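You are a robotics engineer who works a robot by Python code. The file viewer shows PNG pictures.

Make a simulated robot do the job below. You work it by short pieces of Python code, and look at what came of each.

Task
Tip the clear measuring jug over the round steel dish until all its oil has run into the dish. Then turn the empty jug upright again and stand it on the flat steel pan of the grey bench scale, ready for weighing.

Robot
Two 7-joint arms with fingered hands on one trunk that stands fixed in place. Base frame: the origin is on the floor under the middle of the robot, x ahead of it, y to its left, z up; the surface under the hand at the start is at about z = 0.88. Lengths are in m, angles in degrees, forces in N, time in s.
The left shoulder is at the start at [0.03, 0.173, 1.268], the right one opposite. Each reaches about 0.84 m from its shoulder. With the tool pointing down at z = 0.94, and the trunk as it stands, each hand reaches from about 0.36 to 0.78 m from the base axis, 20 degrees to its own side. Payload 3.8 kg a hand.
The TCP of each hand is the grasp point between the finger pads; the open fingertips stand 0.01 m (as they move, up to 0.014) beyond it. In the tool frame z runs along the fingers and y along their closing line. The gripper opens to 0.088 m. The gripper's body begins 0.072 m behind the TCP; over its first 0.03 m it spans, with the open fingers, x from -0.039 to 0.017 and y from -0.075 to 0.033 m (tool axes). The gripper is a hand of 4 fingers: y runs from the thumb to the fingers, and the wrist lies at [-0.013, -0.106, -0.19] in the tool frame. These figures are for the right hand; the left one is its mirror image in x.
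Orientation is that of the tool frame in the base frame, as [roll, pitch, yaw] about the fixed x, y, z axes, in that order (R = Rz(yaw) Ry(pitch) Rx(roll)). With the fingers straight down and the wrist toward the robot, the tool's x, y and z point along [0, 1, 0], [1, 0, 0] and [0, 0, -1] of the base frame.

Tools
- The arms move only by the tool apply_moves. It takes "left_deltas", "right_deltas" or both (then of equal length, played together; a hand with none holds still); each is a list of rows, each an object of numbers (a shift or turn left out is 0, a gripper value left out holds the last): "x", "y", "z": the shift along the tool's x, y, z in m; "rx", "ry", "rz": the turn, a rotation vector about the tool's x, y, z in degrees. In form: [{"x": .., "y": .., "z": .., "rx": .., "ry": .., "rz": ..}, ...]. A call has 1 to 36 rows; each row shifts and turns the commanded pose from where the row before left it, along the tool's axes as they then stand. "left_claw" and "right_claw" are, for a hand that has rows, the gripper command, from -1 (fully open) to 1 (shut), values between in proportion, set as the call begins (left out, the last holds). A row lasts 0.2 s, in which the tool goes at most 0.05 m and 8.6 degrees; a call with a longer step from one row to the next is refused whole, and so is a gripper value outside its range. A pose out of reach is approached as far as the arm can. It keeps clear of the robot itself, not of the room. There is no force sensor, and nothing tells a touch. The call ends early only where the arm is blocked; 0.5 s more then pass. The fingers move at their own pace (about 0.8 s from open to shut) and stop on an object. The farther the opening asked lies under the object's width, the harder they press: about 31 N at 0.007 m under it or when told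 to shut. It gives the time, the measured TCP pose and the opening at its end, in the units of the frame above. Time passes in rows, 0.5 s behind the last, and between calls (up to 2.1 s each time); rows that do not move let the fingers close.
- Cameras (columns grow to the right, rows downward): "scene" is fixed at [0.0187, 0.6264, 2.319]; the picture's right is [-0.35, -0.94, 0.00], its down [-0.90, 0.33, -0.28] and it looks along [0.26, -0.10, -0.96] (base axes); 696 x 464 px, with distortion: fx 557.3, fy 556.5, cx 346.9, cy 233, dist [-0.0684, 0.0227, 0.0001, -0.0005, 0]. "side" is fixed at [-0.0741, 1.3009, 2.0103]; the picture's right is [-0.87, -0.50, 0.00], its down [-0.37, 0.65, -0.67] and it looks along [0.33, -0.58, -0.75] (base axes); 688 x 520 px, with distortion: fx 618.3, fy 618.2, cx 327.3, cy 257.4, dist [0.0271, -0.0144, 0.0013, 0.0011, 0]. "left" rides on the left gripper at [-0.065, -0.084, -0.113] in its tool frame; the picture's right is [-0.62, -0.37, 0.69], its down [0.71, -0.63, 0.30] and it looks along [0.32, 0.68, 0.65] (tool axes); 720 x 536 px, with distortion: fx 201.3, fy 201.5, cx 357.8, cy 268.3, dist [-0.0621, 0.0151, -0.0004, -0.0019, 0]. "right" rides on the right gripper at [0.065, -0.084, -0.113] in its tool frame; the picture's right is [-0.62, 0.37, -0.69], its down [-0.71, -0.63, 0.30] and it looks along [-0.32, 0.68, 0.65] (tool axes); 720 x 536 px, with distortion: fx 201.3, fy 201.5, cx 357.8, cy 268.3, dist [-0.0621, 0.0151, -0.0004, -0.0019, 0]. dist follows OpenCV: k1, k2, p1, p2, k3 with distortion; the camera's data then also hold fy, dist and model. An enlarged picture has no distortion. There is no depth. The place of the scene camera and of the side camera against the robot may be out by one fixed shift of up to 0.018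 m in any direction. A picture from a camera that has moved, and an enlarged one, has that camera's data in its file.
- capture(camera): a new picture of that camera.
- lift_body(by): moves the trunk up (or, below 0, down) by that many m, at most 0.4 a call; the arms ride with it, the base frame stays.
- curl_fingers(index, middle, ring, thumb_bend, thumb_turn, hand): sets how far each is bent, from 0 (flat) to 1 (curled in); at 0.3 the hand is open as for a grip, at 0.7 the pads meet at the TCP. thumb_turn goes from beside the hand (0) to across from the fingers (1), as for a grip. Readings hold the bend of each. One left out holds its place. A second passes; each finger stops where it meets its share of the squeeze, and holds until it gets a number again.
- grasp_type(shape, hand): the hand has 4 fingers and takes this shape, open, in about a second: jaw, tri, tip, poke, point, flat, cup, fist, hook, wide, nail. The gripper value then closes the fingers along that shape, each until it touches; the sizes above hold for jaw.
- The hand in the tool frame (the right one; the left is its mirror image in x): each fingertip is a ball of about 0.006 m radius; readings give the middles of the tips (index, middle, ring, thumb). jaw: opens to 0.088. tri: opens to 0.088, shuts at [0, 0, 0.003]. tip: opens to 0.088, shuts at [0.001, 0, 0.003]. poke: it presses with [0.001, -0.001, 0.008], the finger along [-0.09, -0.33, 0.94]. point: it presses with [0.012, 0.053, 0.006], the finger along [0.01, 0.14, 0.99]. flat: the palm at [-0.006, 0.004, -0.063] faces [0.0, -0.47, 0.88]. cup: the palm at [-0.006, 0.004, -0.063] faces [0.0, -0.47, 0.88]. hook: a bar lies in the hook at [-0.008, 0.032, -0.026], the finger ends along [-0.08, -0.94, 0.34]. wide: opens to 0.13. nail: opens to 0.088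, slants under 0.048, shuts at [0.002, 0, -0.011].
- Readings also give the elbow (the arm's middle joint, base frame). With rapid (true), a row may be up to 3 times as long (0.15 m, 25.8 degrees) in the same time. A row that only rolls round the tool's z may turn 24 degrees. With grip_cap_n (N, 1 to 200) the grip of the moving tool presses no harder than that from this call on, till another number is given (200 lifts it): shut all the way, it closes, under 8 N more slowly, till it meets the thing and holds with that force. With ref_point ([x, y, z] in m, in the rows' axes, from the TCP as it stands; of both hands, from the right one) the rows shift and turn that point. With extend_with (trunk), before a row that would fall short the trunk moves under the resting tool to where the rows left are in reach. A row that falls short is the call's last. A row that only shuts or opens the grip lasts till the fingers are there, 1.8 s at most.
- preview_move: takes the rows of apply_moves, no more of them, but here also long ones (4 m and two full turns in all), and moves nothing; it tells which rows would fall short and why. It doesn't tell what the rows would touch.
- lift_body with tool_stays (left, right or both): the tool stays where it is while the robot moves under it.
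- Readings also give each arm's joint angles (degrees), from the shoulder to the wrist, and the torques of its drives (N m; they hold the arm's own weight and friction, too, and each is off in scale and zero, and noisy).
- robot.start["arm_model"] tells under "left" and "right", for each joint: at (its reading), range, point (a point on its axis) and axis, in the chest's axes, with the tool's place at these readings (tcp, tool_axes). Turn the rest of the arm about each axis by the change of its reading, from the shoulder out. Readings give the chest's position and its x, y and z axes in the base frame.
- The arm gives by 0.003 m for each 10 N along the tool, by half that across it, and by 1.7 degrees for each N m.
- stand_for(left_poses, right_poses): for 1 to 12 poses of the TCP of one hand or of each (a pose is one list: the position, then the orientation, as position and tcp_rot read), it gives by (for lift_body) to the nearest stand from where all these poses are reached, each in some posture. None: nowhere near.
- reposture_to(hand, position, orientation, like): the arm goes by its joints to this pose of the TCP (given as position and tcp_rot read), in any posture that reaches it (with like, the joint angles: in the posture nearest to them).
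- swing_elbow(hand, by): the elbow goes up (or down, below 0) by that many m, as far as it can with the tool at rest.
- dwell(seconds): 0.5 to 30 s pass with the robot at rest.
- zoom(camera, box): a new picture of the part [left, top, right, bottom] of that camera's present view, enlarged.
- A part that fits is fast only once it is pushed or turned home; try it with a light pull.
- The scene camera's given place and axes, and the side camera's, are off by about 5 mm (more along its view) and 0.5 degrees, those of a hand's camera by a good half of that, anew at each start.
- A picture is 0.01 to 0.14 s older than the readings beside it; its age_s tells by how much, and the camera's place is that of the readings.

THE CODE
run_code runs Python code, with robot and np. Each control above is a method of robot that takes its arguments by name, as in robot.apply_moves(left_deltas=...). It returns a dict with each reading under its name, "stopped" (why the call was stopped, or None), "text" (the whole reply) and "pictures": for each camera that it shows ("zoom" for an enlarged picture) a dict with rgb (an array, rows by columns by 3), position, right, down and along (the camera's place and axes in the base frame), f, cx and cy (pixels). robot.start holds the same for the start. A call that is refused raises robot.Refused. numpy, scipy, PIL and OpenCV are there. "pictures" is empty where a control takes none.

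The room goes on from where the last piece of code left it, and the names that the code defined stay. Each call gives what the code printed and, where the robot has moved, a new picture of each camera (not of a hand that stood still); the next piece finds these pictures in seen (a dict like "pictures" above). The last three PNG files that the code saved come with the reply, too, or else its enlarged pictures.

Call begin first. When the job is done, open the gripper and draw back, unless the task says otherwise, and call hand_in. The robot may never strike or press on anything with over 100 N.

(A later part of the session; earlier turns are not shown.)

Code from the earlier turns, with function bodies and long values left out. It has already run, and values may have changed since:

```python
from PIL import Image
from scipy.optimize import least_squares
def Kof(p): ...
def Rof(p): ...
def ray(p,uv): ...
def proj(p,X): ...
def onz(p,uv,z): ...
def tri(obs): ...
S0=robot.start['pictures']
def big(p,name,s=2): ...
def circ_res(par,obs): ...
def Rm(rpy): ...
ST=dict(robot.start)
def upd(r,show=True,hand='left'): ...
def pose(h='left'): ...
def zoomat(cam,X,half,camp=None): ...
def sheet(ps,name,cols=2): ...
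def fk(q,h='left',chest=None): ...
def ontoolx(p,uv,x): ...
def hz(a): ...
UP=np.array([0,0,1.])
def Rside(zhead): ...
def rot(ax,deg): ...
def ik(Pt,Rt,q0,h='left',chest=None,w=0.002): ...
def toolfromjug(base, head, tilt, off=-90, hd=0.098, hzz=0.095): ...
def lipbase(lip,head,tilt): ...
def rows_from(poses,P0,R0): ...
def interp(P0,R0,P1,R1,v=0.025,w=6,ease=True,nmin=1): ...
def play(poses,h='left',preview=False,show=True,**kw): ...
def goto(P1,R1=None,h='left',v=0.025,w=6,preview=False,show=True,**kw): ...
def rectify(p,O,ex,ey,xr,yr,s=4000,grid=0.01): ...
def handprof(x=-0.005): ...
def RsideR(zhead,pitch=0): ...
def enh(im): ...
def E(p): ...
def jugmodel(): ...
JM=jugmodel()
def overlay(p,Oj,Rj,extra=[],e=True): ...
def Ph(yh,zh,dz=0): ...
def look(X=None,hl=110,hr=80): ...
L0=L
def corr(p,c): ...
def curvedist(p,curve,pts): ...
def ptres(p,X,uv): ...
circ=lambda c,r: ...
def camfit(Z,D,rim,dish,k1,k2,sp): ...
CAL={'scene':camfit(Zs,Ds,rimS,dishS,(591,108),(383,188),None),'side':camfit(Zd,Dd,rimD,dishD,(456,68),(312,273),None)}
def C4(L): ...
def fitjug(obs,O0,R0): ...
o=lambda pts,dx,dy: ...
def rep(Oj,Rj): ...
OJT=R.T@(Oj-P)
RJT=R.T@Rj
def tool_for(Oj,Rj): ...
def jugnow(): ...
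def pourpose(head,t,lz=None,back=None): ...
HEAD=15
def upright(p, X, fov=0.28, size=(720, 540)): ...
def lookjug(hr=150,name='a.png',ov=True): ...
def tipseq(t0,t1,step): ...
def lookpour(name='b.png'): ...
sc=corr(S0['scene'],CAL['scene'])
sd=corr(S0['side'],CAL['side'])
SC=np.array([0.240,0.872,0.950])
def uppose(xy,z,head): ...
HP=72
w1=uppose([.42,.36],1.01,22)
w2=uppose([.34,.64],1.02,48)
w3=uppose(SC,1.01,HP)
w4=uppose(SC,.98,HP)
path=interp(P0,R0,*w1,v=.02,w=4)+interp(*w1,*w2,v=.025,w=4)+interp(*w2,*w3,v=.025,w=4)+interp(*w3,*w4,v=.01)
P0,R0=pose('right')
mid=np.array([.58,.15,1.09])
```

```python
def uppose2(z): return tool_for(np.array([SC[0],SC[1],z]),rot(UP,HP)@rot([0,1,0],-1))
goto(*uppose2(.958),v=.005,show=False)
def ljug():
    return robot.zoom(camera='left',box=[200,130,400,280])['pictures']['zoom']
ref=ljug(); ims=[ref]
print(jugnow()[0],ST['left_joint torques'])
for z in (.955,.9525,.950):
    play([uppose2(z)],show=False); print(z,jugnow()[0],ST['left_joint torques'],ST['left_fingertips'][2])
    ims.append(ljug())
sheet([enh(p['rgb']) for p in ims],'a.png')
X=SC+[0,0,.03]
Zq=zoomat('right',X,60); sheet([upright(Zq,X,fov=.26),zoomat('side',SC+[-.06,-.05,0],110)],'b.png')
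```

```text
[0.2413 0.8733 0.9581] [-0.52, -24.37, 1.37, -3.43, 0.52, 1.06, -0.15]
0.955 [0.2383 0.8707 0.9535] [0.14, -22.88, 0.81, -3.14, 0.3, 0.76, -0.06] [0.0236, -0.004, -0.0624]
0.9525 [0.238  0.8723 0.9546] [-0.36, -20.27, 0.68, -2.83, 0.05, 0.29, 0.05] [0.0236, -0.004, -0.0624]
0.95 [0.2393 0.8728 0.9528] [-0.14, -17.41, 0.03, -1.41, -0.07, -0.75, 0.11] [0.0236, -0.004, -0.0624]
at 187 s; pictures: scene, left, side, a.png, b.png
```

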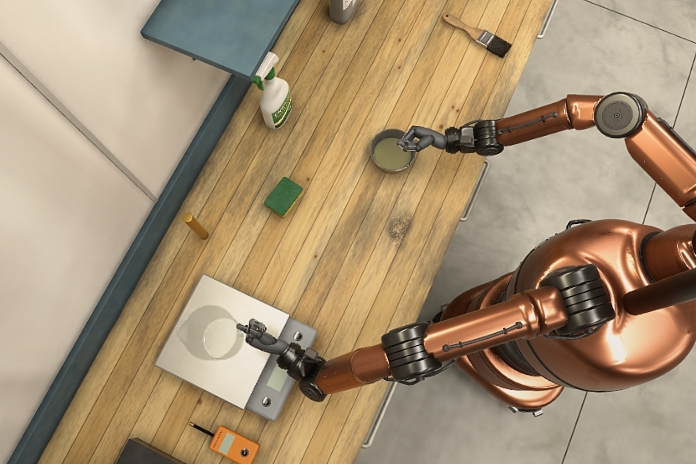

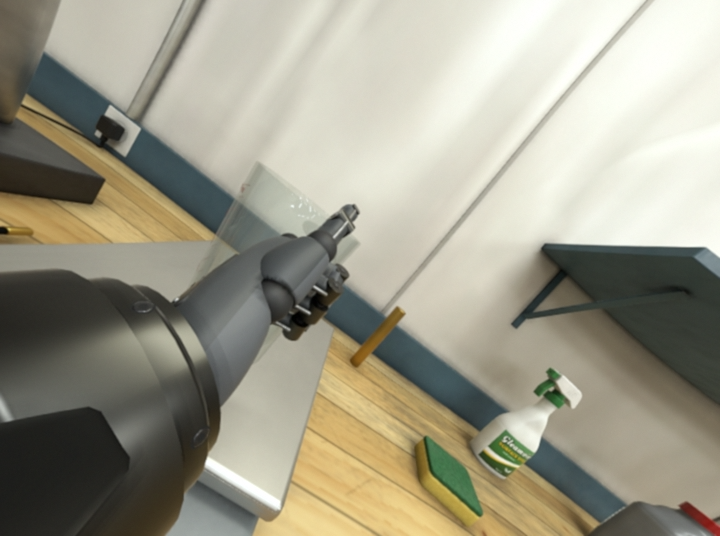

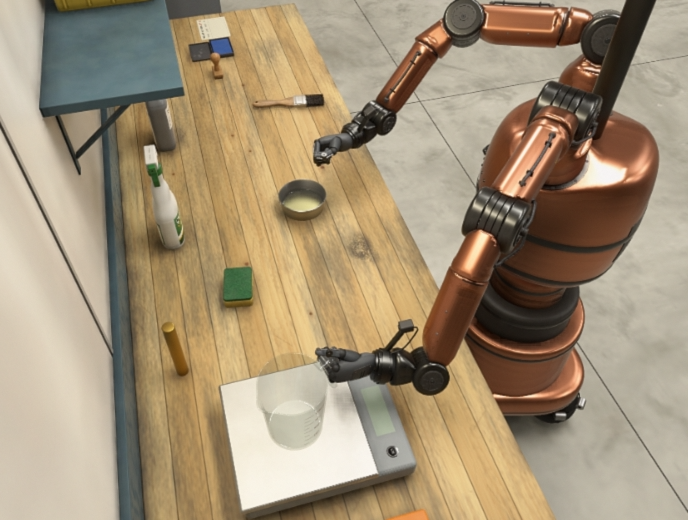

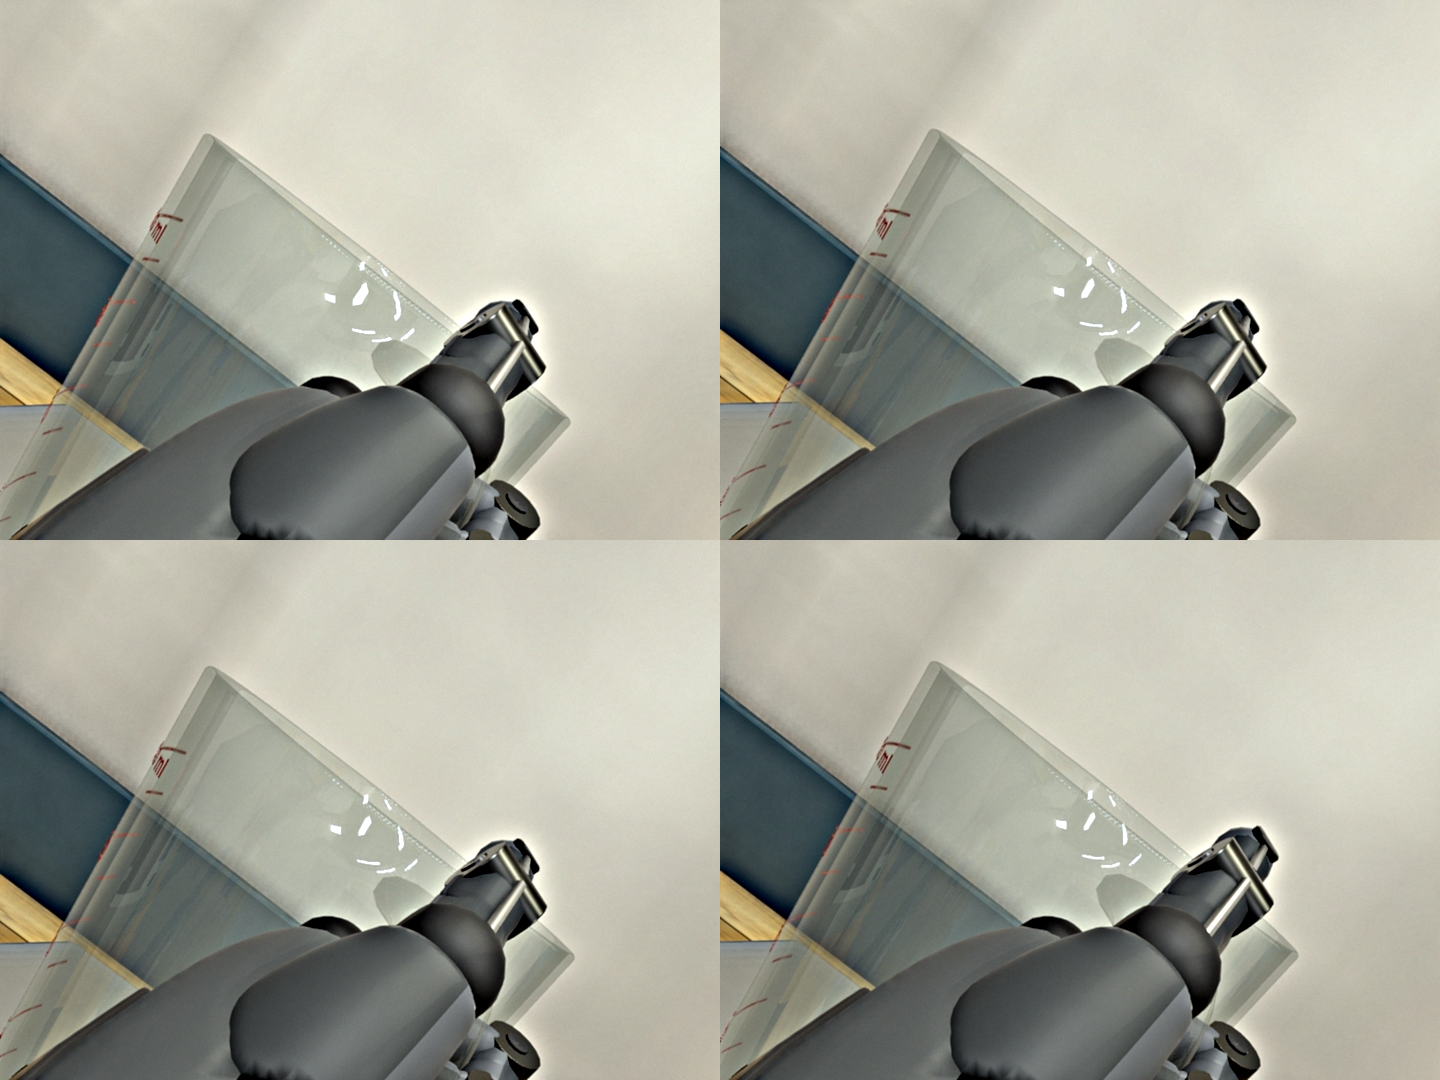

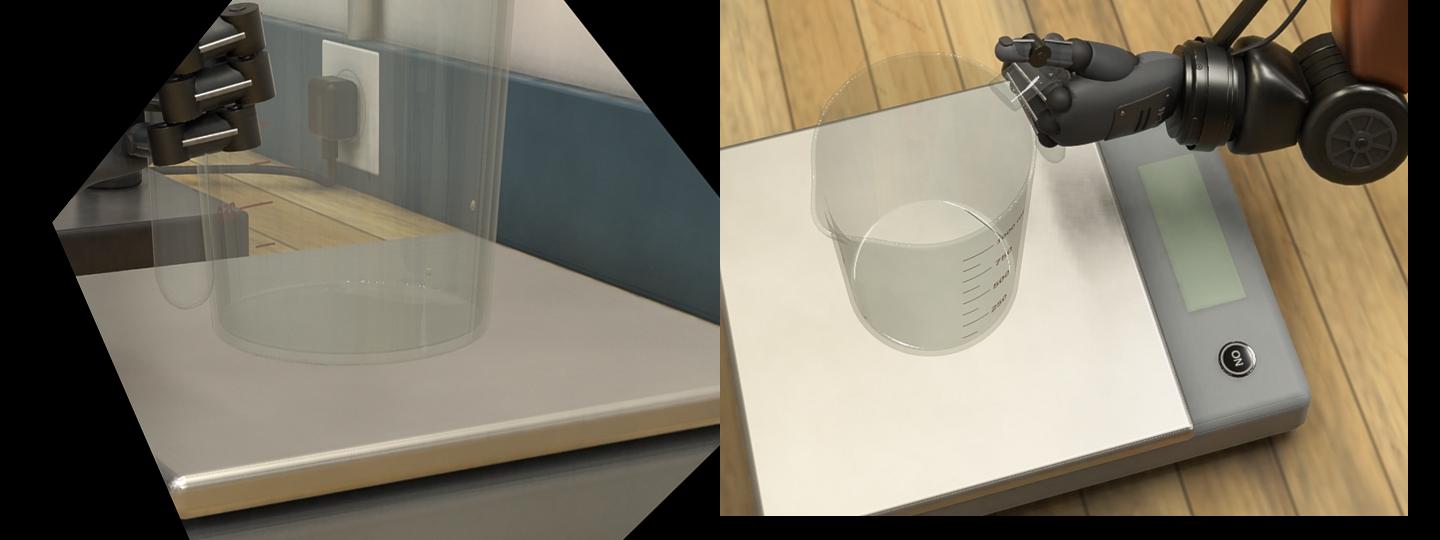

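```python
P,R=pose()
play([(P+UP*.002,R),(P+UP*.0042,R)],show=False); print(jugnow()[0],ST['left_joint torques'])
for zj in (.08,.1,.12): print('handle in tool',OJT+RJT@[-.0968,0,zj],'wall',OJT+RJT@[-.057,0,zj])
upd(robot.curl_fingers(thumb_bend=.3,thumb_turn=.45,hand='left'),False)
upd(robot.dwell(seconds=1),False); print(ST['left_bend'],ST['left_fingertips'])
upd(robot.curl_fingers(index=.85,middle=.85,ring=.85,hand='left'),False)
upd(robot.dwell(seconds=1.5))
L=lookjug(hr=75)
Image.fromarray(handprof()).resize((960,960),Image.LANCZOS).save('b.png')
```

```text
[0.2398 0.8728 0.954 ] [0.23, -20.77, 1.06, -3.34, 0.07, 0.37, 0.07]
handle in tool [ 0.0298  0.0018 -0.0589] wall [ 0.0363  0.0403 -0.0514]
handle in tool [ 0.0101  0.0047 -0.0566] wall [ 0.0166  0.0432 -0.0491]
handle in tool [-0.0095  0.0075 -0.0543] wall [-0.003   0.0461 -0.0469]
[1.0, 1.0, 1.0, 0.33, 0.28] [[-0.007, -0.0026, -0.057], [0.0081, -0.0029, -0.0602], [0.0228, -0.0042, -0.0628], [-0.0773, -0.0238, -0.0337]]
t 192.5 stopped None
  position [0.265, 0.7658, 1.0664]
  tcp_rot [50.4, 78.6, 43.8]
  gripper_width 0.0646
  bend [0.85, 0.85, 0.85, 0.3, 0.28]
  fingertips [[-0.0044, -0.0132, -0.0224], [0.008, -0.0124, -0.0233], [0.0214, -0.0128, -0.0272], [-0.0772, -0.0382, -0.0361]]
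  joint angles [86.3, 67.9, 0.3, 59.1, 123.6, 81.3, -66.3]
  joint torques [0.0, -22.82, 1.1, -3.58, 0.35, 0.74, -0.04]
  elbow [0.0494, 0.4961, 1.2426]
base [0.2425 0.8715 0.9511] ZYX [72.0179 -0.6098 -0.6469] axis [-0.014  -0.0066  0.9999] lip [0.2622 0.9376 1.0978]
at 192 s; pictures: scene, left, side, a.png, b.png
```

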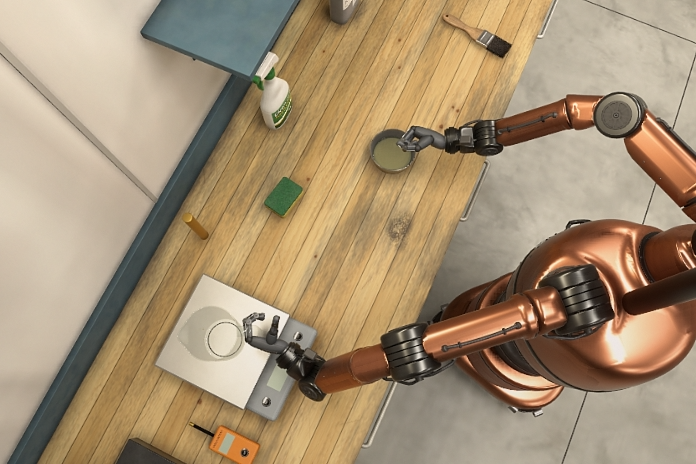

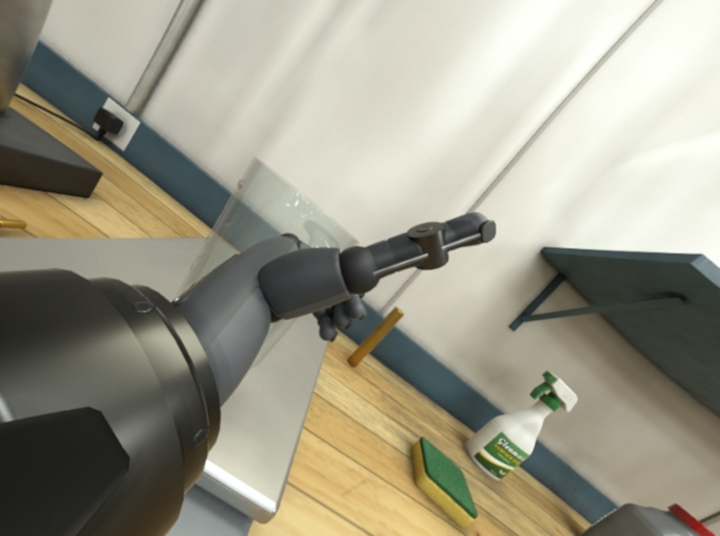

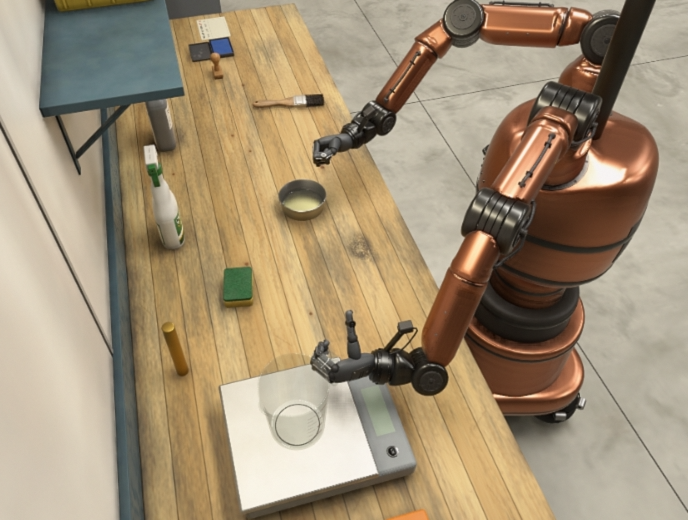

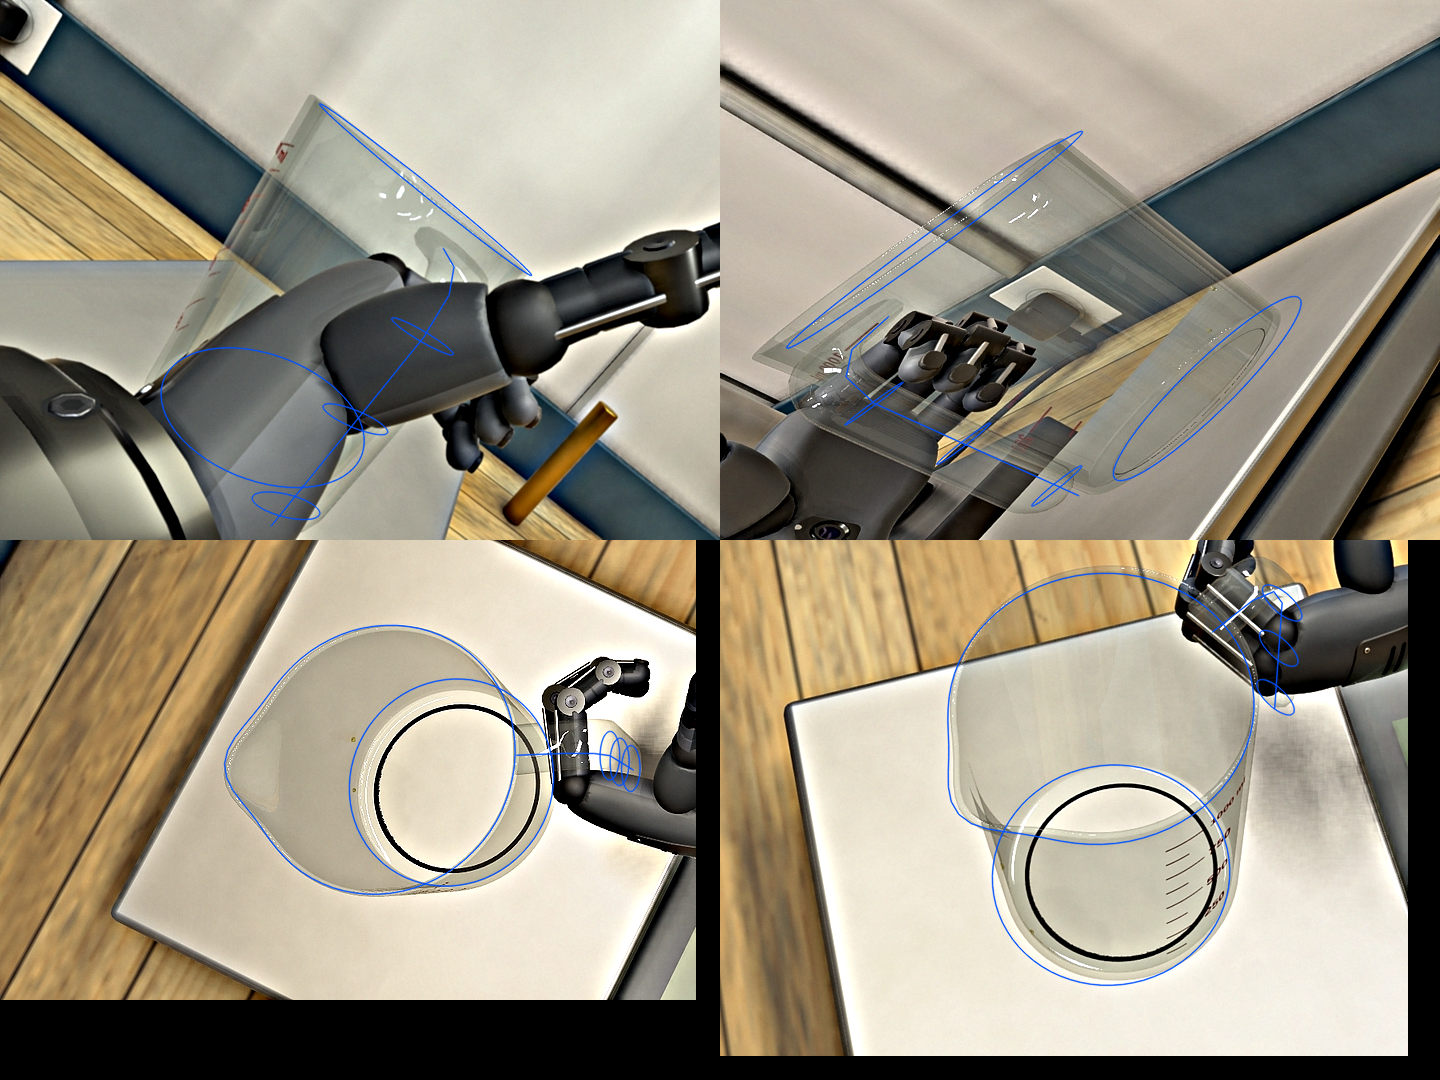

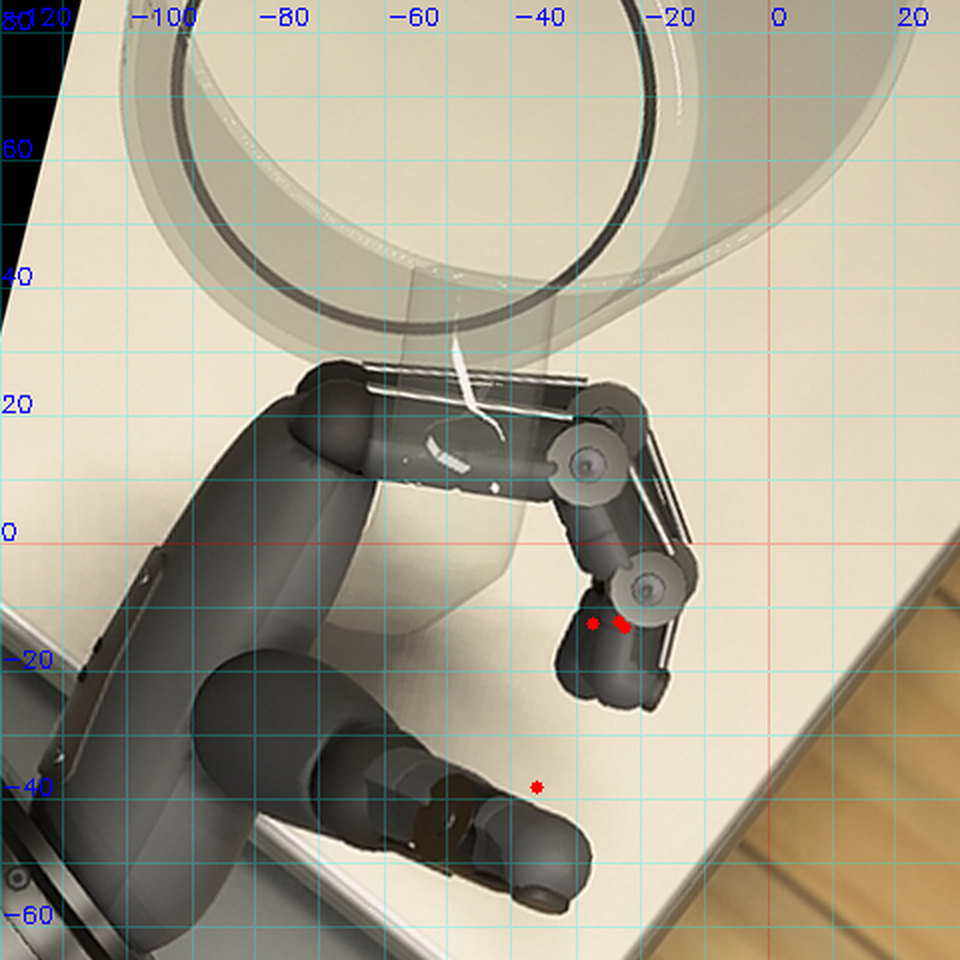

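```python
obs=[(L[0],'rim',[(312,95),(380,143),(450,198)]),
 (L[1],'rim',o([(753,357),(850,275),(950,203),(1060,138)],720,0)),
 (L[2],'rim',o([(227,768),(245,725),(310,650),(400,627),(485,670),(517,755),(480,840),(380,892),(290,855),(250,810)],0,540)),
 (L[3],'rim',o([(955,805),(950,720),(985,615),(1110,566),(1258,690),(1215,785),(1100,833),(1000,828)],720,540))]
def f(x):
    Oj=x[:3];Rj=rot(UP,x[3]); r=[]
    for p,k,pts in obs: r+=curvedist(p,Oj+JM[0]@Rj.T,np.array(pts,float))
    ring=Oj+circ([0,0,.001],.0405)
    r+=curvedist(L[2],ring,np.array(o([(377,800),(460,705),(540,780),(455,872)],0,540),float))
    r+=curvedist(L[3],ring,np.array(o([(1027,875),(1125,785),(1217,870),(1120,960)],720,540),float))
    return np.array(r)*1000
s=least_squares(f,[.24,.868,.953,72],x_scale=[.01,.01,.01,5]); print(s.x,np.sqrt((s.fun**2).mean()))
O2=s.x[:3];H2=s.x[3];RJ2=rot(UP,H2)
P,R=pose()
for zj in (.08,.1,.12): print('handle in tool',R.T@(O2+RJ2@[-.0968,0,zj]-P))
print('TCP in jug',RJ2.T@(P-O2))
sheet([overlay(p,O2,RJ2) for p in L],'a.png')
```

```text
[ 0.2372  0.8685  0.956  70.7759] 2.646292041751856
handle in tool [ 0.0228  0.0003 -0.0639]
handle in tool [ 0.0032  0.0033 -0.0614]
handle in tool [-0.0164  0.0063 -0.0589]
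TCP in jug [-0.0878 -0.06    0.1104]
at 192 s; pictures: a.png
```

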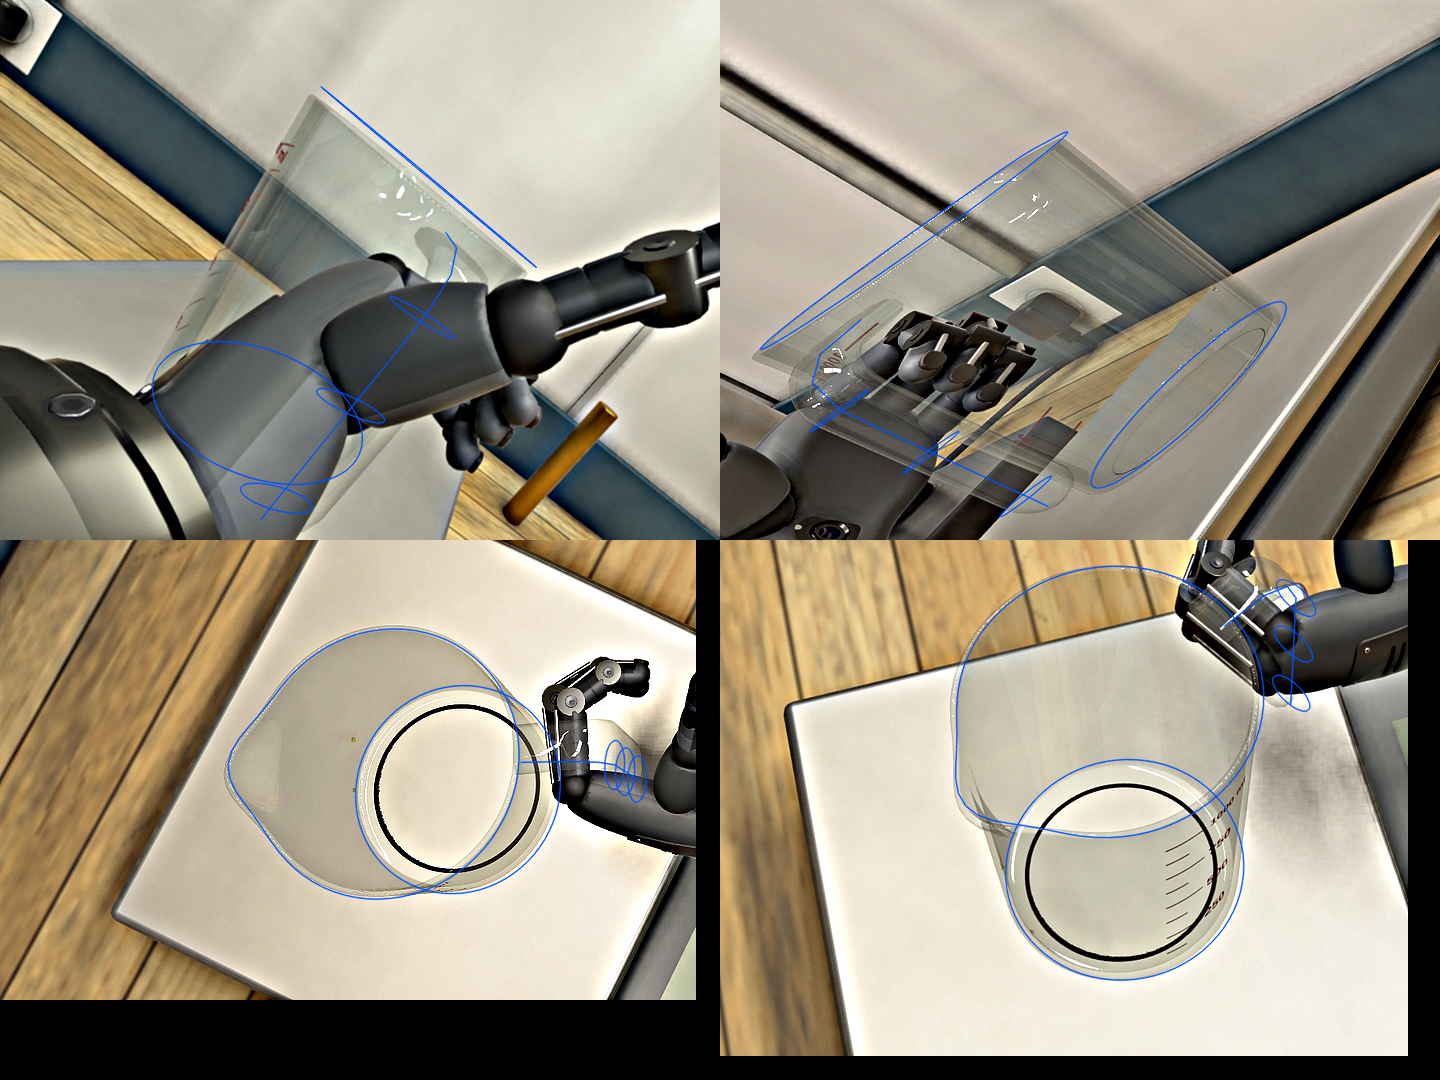

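```python
O2=np.array([.238,.8685,.952]);H2=77;RJ2=rot(UP,H2)
P,R=pose()
for zj in (.08,.1,.12): print('handle in tool',R.T@(O2+RJ2@[-.0968,0,zj]-P))
upd(robot.curl_fingers(index=.66,middle=.66,ring=.66,thumb_bend=.3,thumb_turn=.45,hand='left'),False)
upd(robot.dwell(seconds=1.0))
def look2():
    X=O2+RJ2@[-.05,0,.09]
    L=C4([zoomat('left',X,150),zoomat('right',X,70),zoomat('scene',X,62),zoomat('side',X,80)])
    sheet([overlay(p,O2,RJ2) for p in L],'a.png'); Image.fromarray(handprof()).resize((960,960),Image.LANCZOS).save('b.png'); return L
L=look2()
```

```text
handle in tool [ 0.0279 -0.0021 -0.0534]
handle in tool [ 0.0083  0.001  -0.0509]
handle in tool [-0.0113  0.004  -0.0483]
t 194.7 stopped None
  position [0.265, 0.7658, 1.0664]
  tcp_rot [50.4, 78.6, 43.8]
  gripper_width 0.0708
  bend [0.65, 0.66, 0.67, 0.35, 0.45]
  fingertips [[-0.0055, 0.0103, 0.0033], [0.0095, 0.0104, 0.0041], [0.0233, 0.0096, -0.0004], [-0.0657, -0.0446, -0.0221]]
  joint angles [86.3, 67.9, 0.3, 59.1, 123.6, 81.3, -66.3]
  joint torques [0.05, -22.69, 0.8, -3.49, 0.31, 0.75, 0.01]
  elbow [0.0494, 0.4961, 1.2426]
at 195 s; pictures: scene, left, side, a.png, b.png
```

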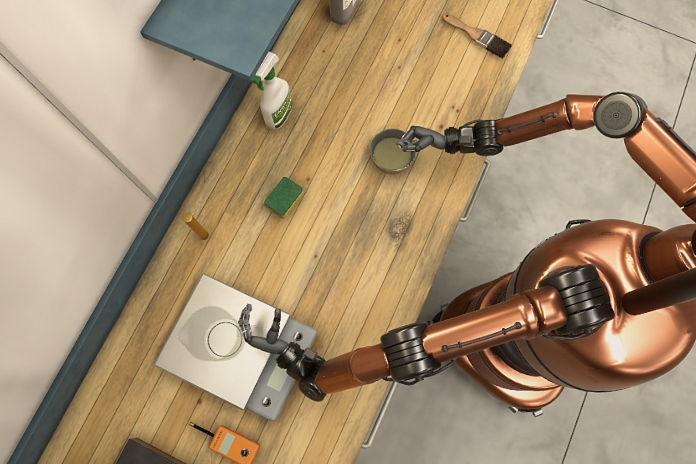

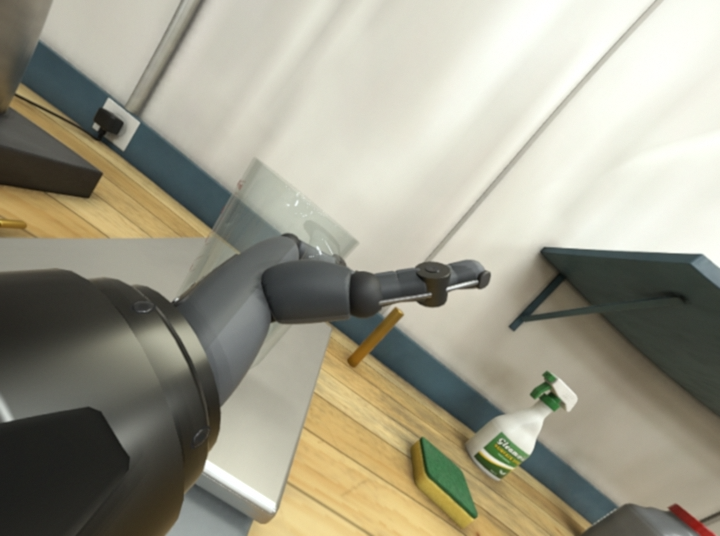

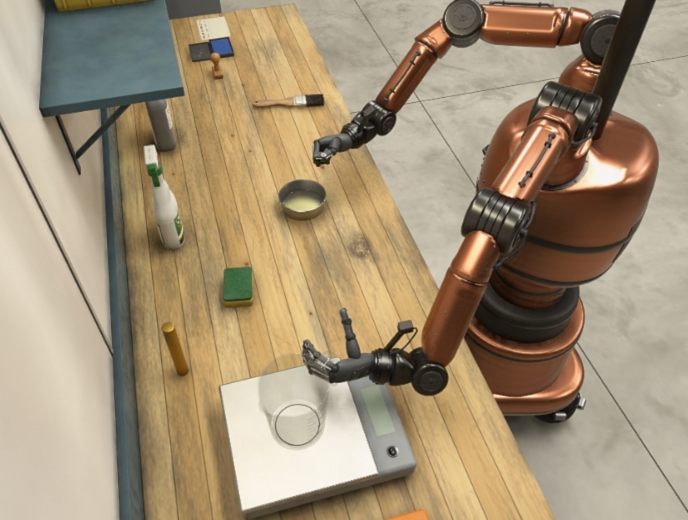

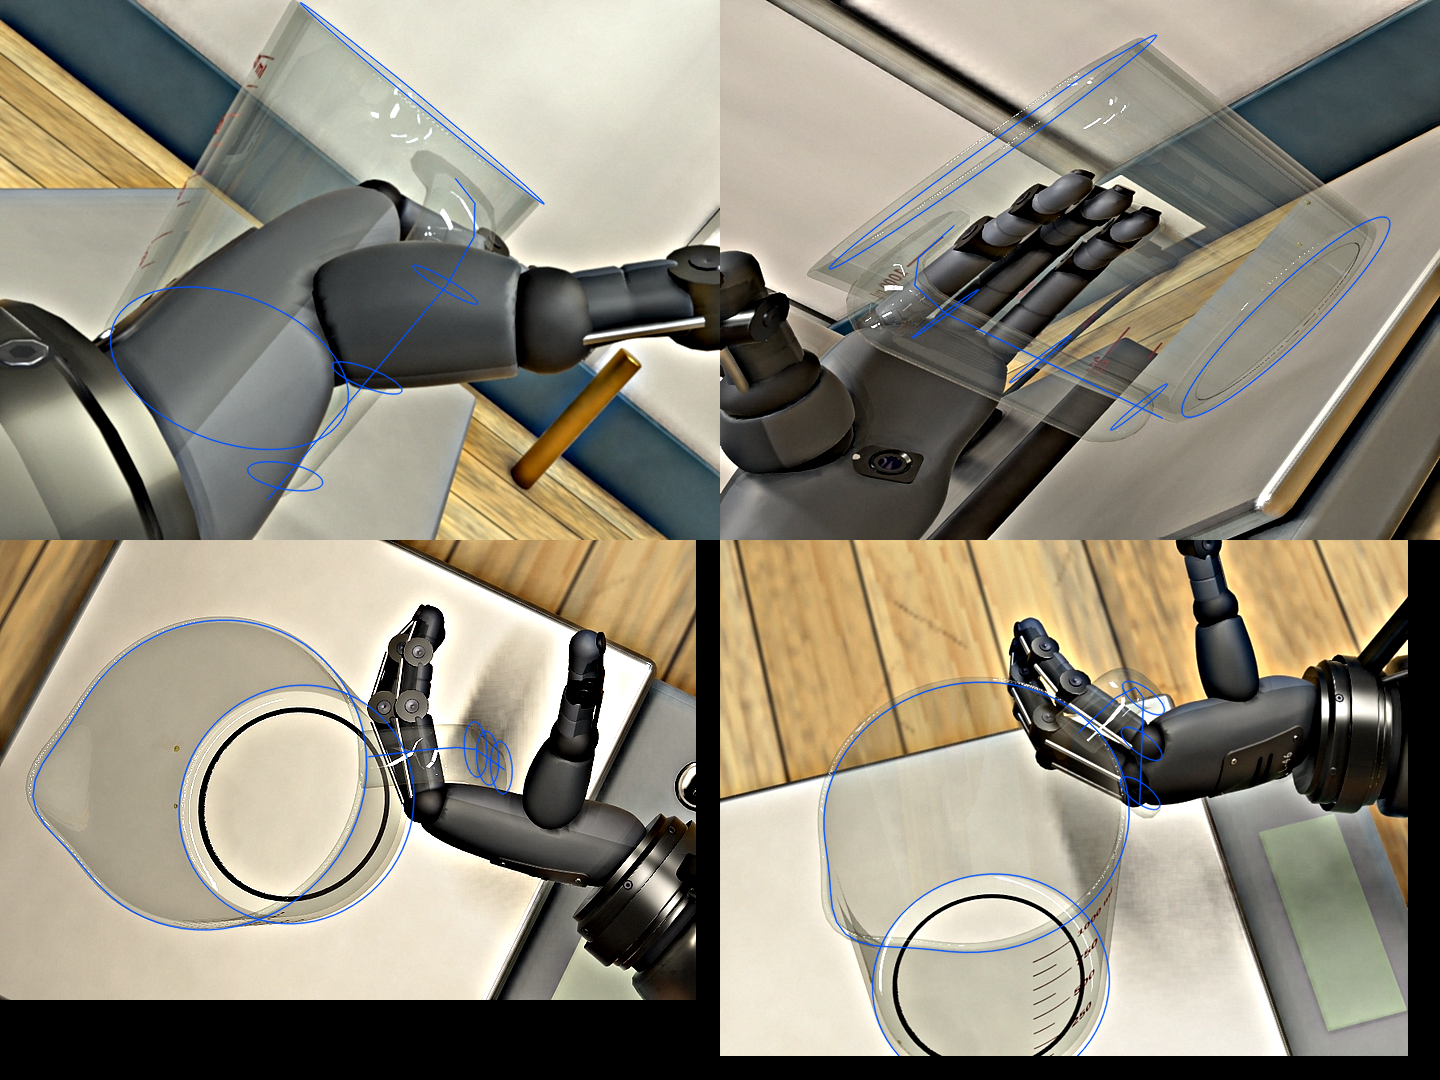

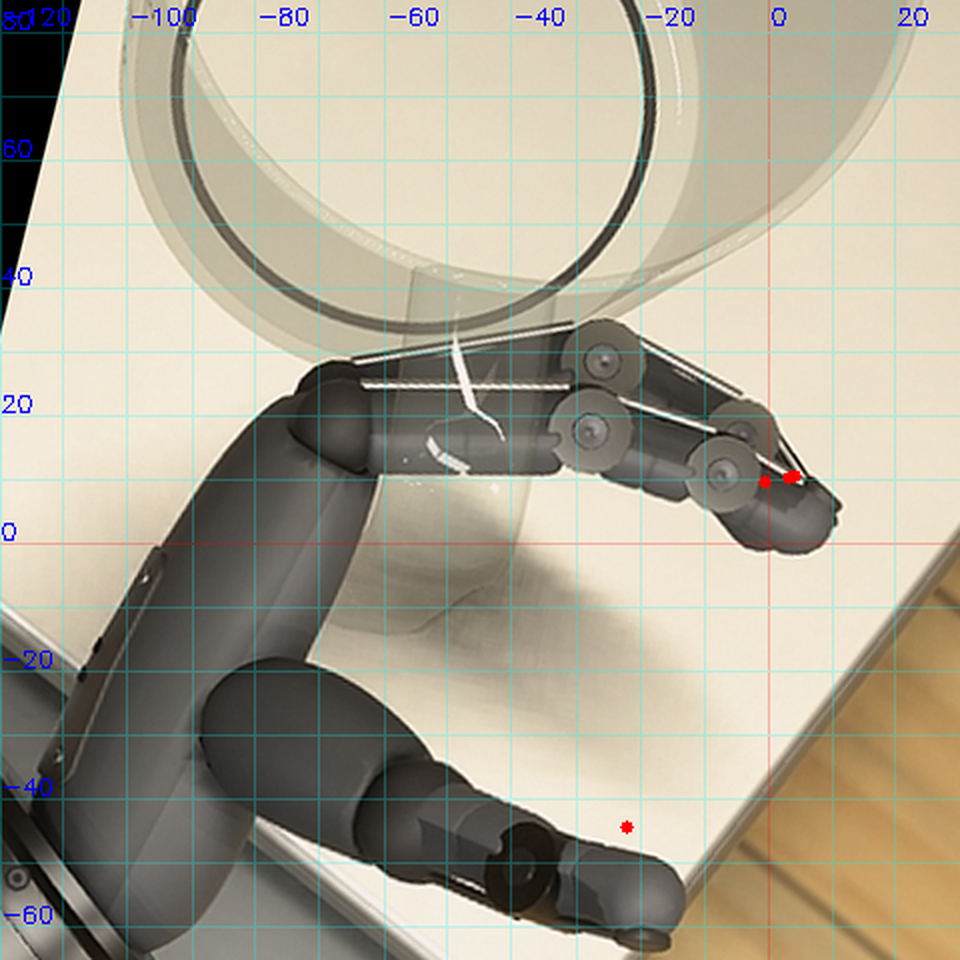

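```python
H2=76.3;RJ2=rot(UP,H2)
RG2=Rside(H2-90); Hc2=O2+RJ2@np.array([-0.0968,0,0.106])
def Ph2(yh,zh,dz=0): return Hc2-RG2@np.array([0,yh,zh])+UP*dz
goto(Ph2(.006,-.040),RG2,v=.003,w=1.5)
L=look2()
wp=[(.008,-.032),(.007,-.024),(.005,-.016),(.003,-.008),(.002,0),(.002,.01),(.003,.02),(.006,.03),(.012,.04)]
out=[(Ph2(a,b),RG2) for a,b in wp]
out2=interp(Ph2(.012,.04),RG2,Ph2(.07,.05,.05),RG2,v=.015)
play(out+out2,preview=True)
```

```text
t 197.3 stopped None
  position [0.2539, 0.7585, 1.0589]
  tcp_rot [88.6, 89.7, 75.2]
  gripper_width 0.0708
  bend [0.65, 0.66, 0.67, 0.35, 0.45]
  fingertips [[-0.0055, 0.0103, 0.0033], [0.0095, 0.0104, 0.0041], [0.0233, 0.0096, -0.0004], [-0.0657, -0.0446, -0.0221]]
  joint angles [86.2, 64.2, -5.2, 60.1, 114.2, 77.9, -56.3]
  joint torques [0.23, -23.37, 0.73, -3.1, 0.46, 0.76, -0.06]
  elbow [0.0455, 0.4954, 1.2667]
every row is in reach
left fingertips at the last pose, as now bent (base frame): [[0.155, 0.728, 1.113], [0.155, 0.728, 1.099], [0.151, 0.729, 1.085], [0.116, 0.682, 1.174]]
at 197 s; pictures: scene, left, side, a.png, b.png
```

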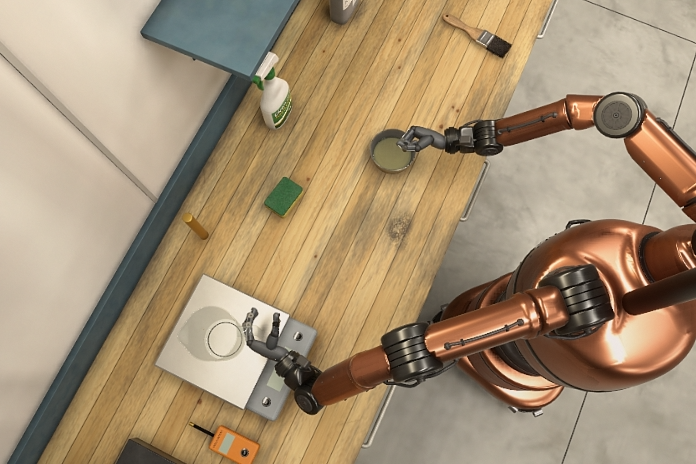

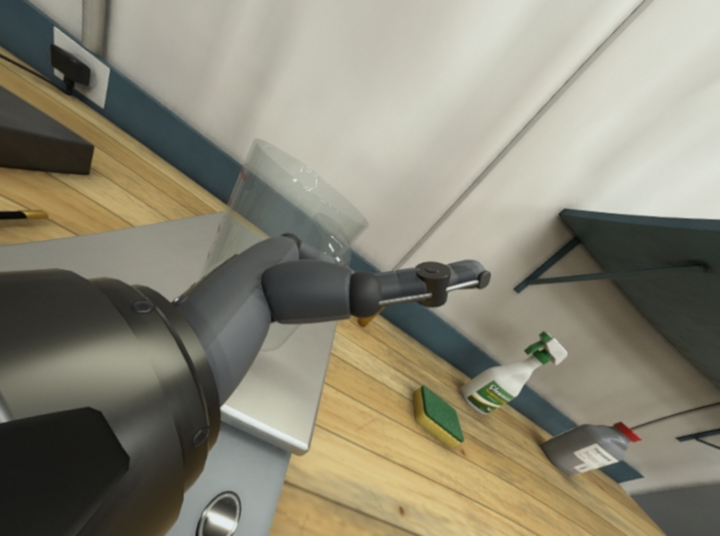

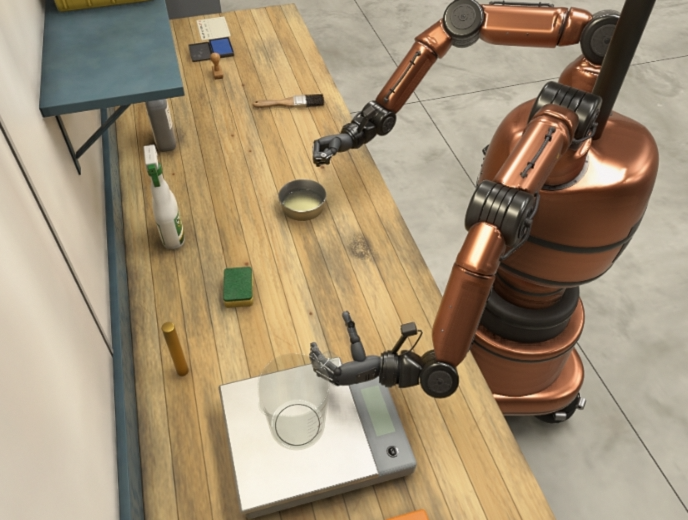

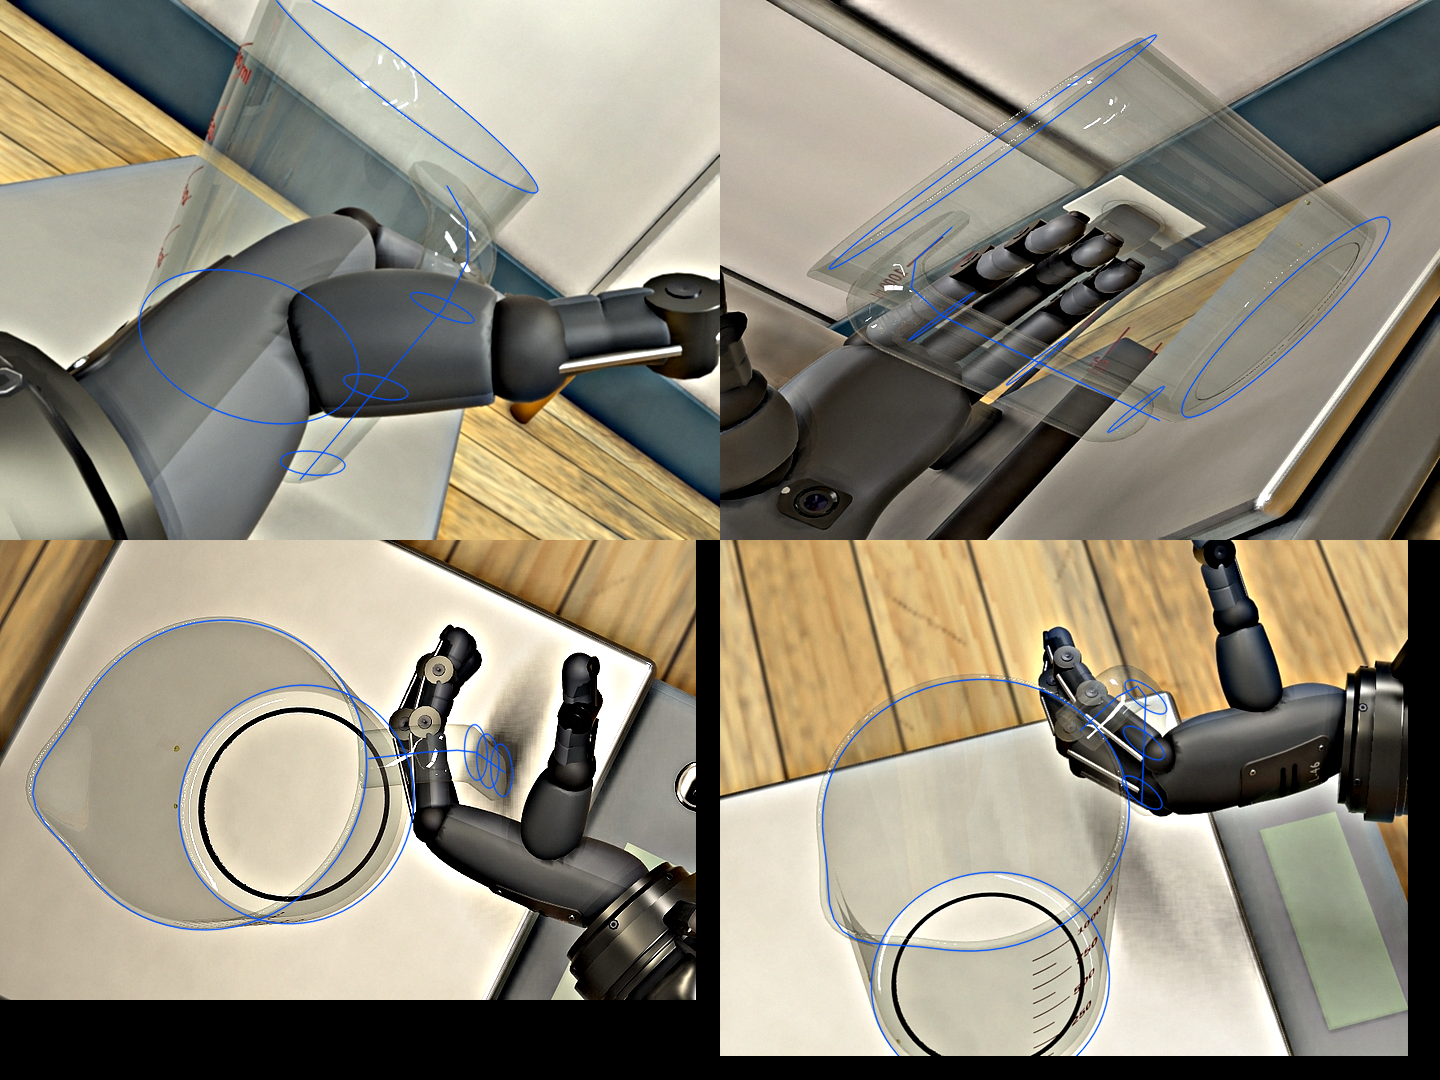

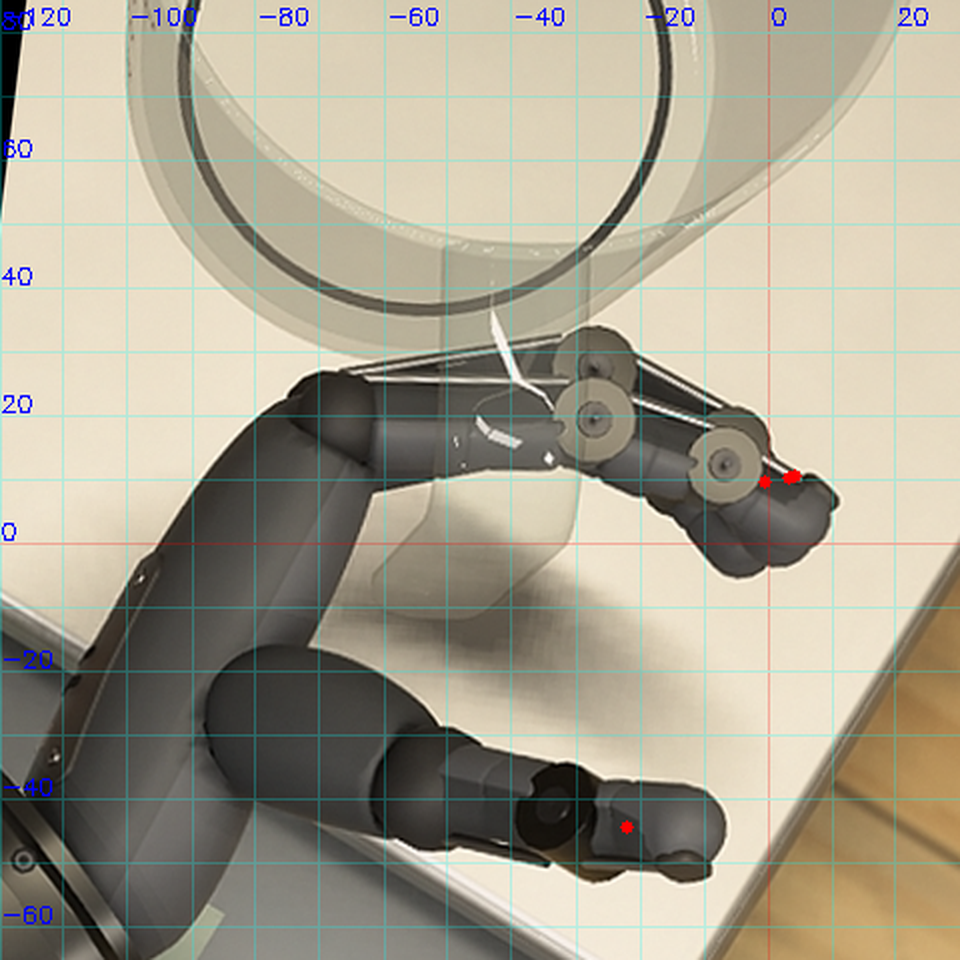

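```python
upd(robot.curl_fingers(index=.58,middle=.58,ring=.58,hand='left'),False); print(ST['left_fingertips'])
wp=[(.007,-.033),(.007,-.025),(.006,-.017),(.004,-.009),(.003,0),(.003,.01),(.003,.02),(.004,.03),(.010,.04)]
out=[(Ph2(a,b),RG2) for a,b in wp]
out2=interp(Ph2(.010,.04),RG2,Ph2(.07,.05,.05),RG2,v=.015)
play(out+out2)
L=look2()
```

```text
[[-0.0045, 0.0198, 0.0033], [0.0088, 0.0202, 0.0038], [0.0226, 0.0202, -0.0003], [-0.0657, -0.0446, -0.0221]]
t 201.7 stopped None
  position [0.1479, 0.7195, 1.1085]
  tcp_rot [-109.0, 89.8, -122.9]
  gripper_width 0.0775
  bend [0.57, 0.58, 0.58, 0.36, 0.45]
  fingertips [[-0.0045, 0.0198, 0.0033], [0.0091, 0.0195, 0.0033], [0.0226, 0.0202, -0.0003], [-0.0657, -0.0446, -0.0221]]
  joint angles [94.3, 51.5, -9.6, 78.8, 109.0, 90.7, -58.3]
  joint torques [1.13, -21.11, -0.18, -3.27, 0.29, 0.75, 0.03]
  elbow [0.0062, 0.4883, 1.3327]
at 202 s; pictures: scene, left, side, a.png, b.png
```

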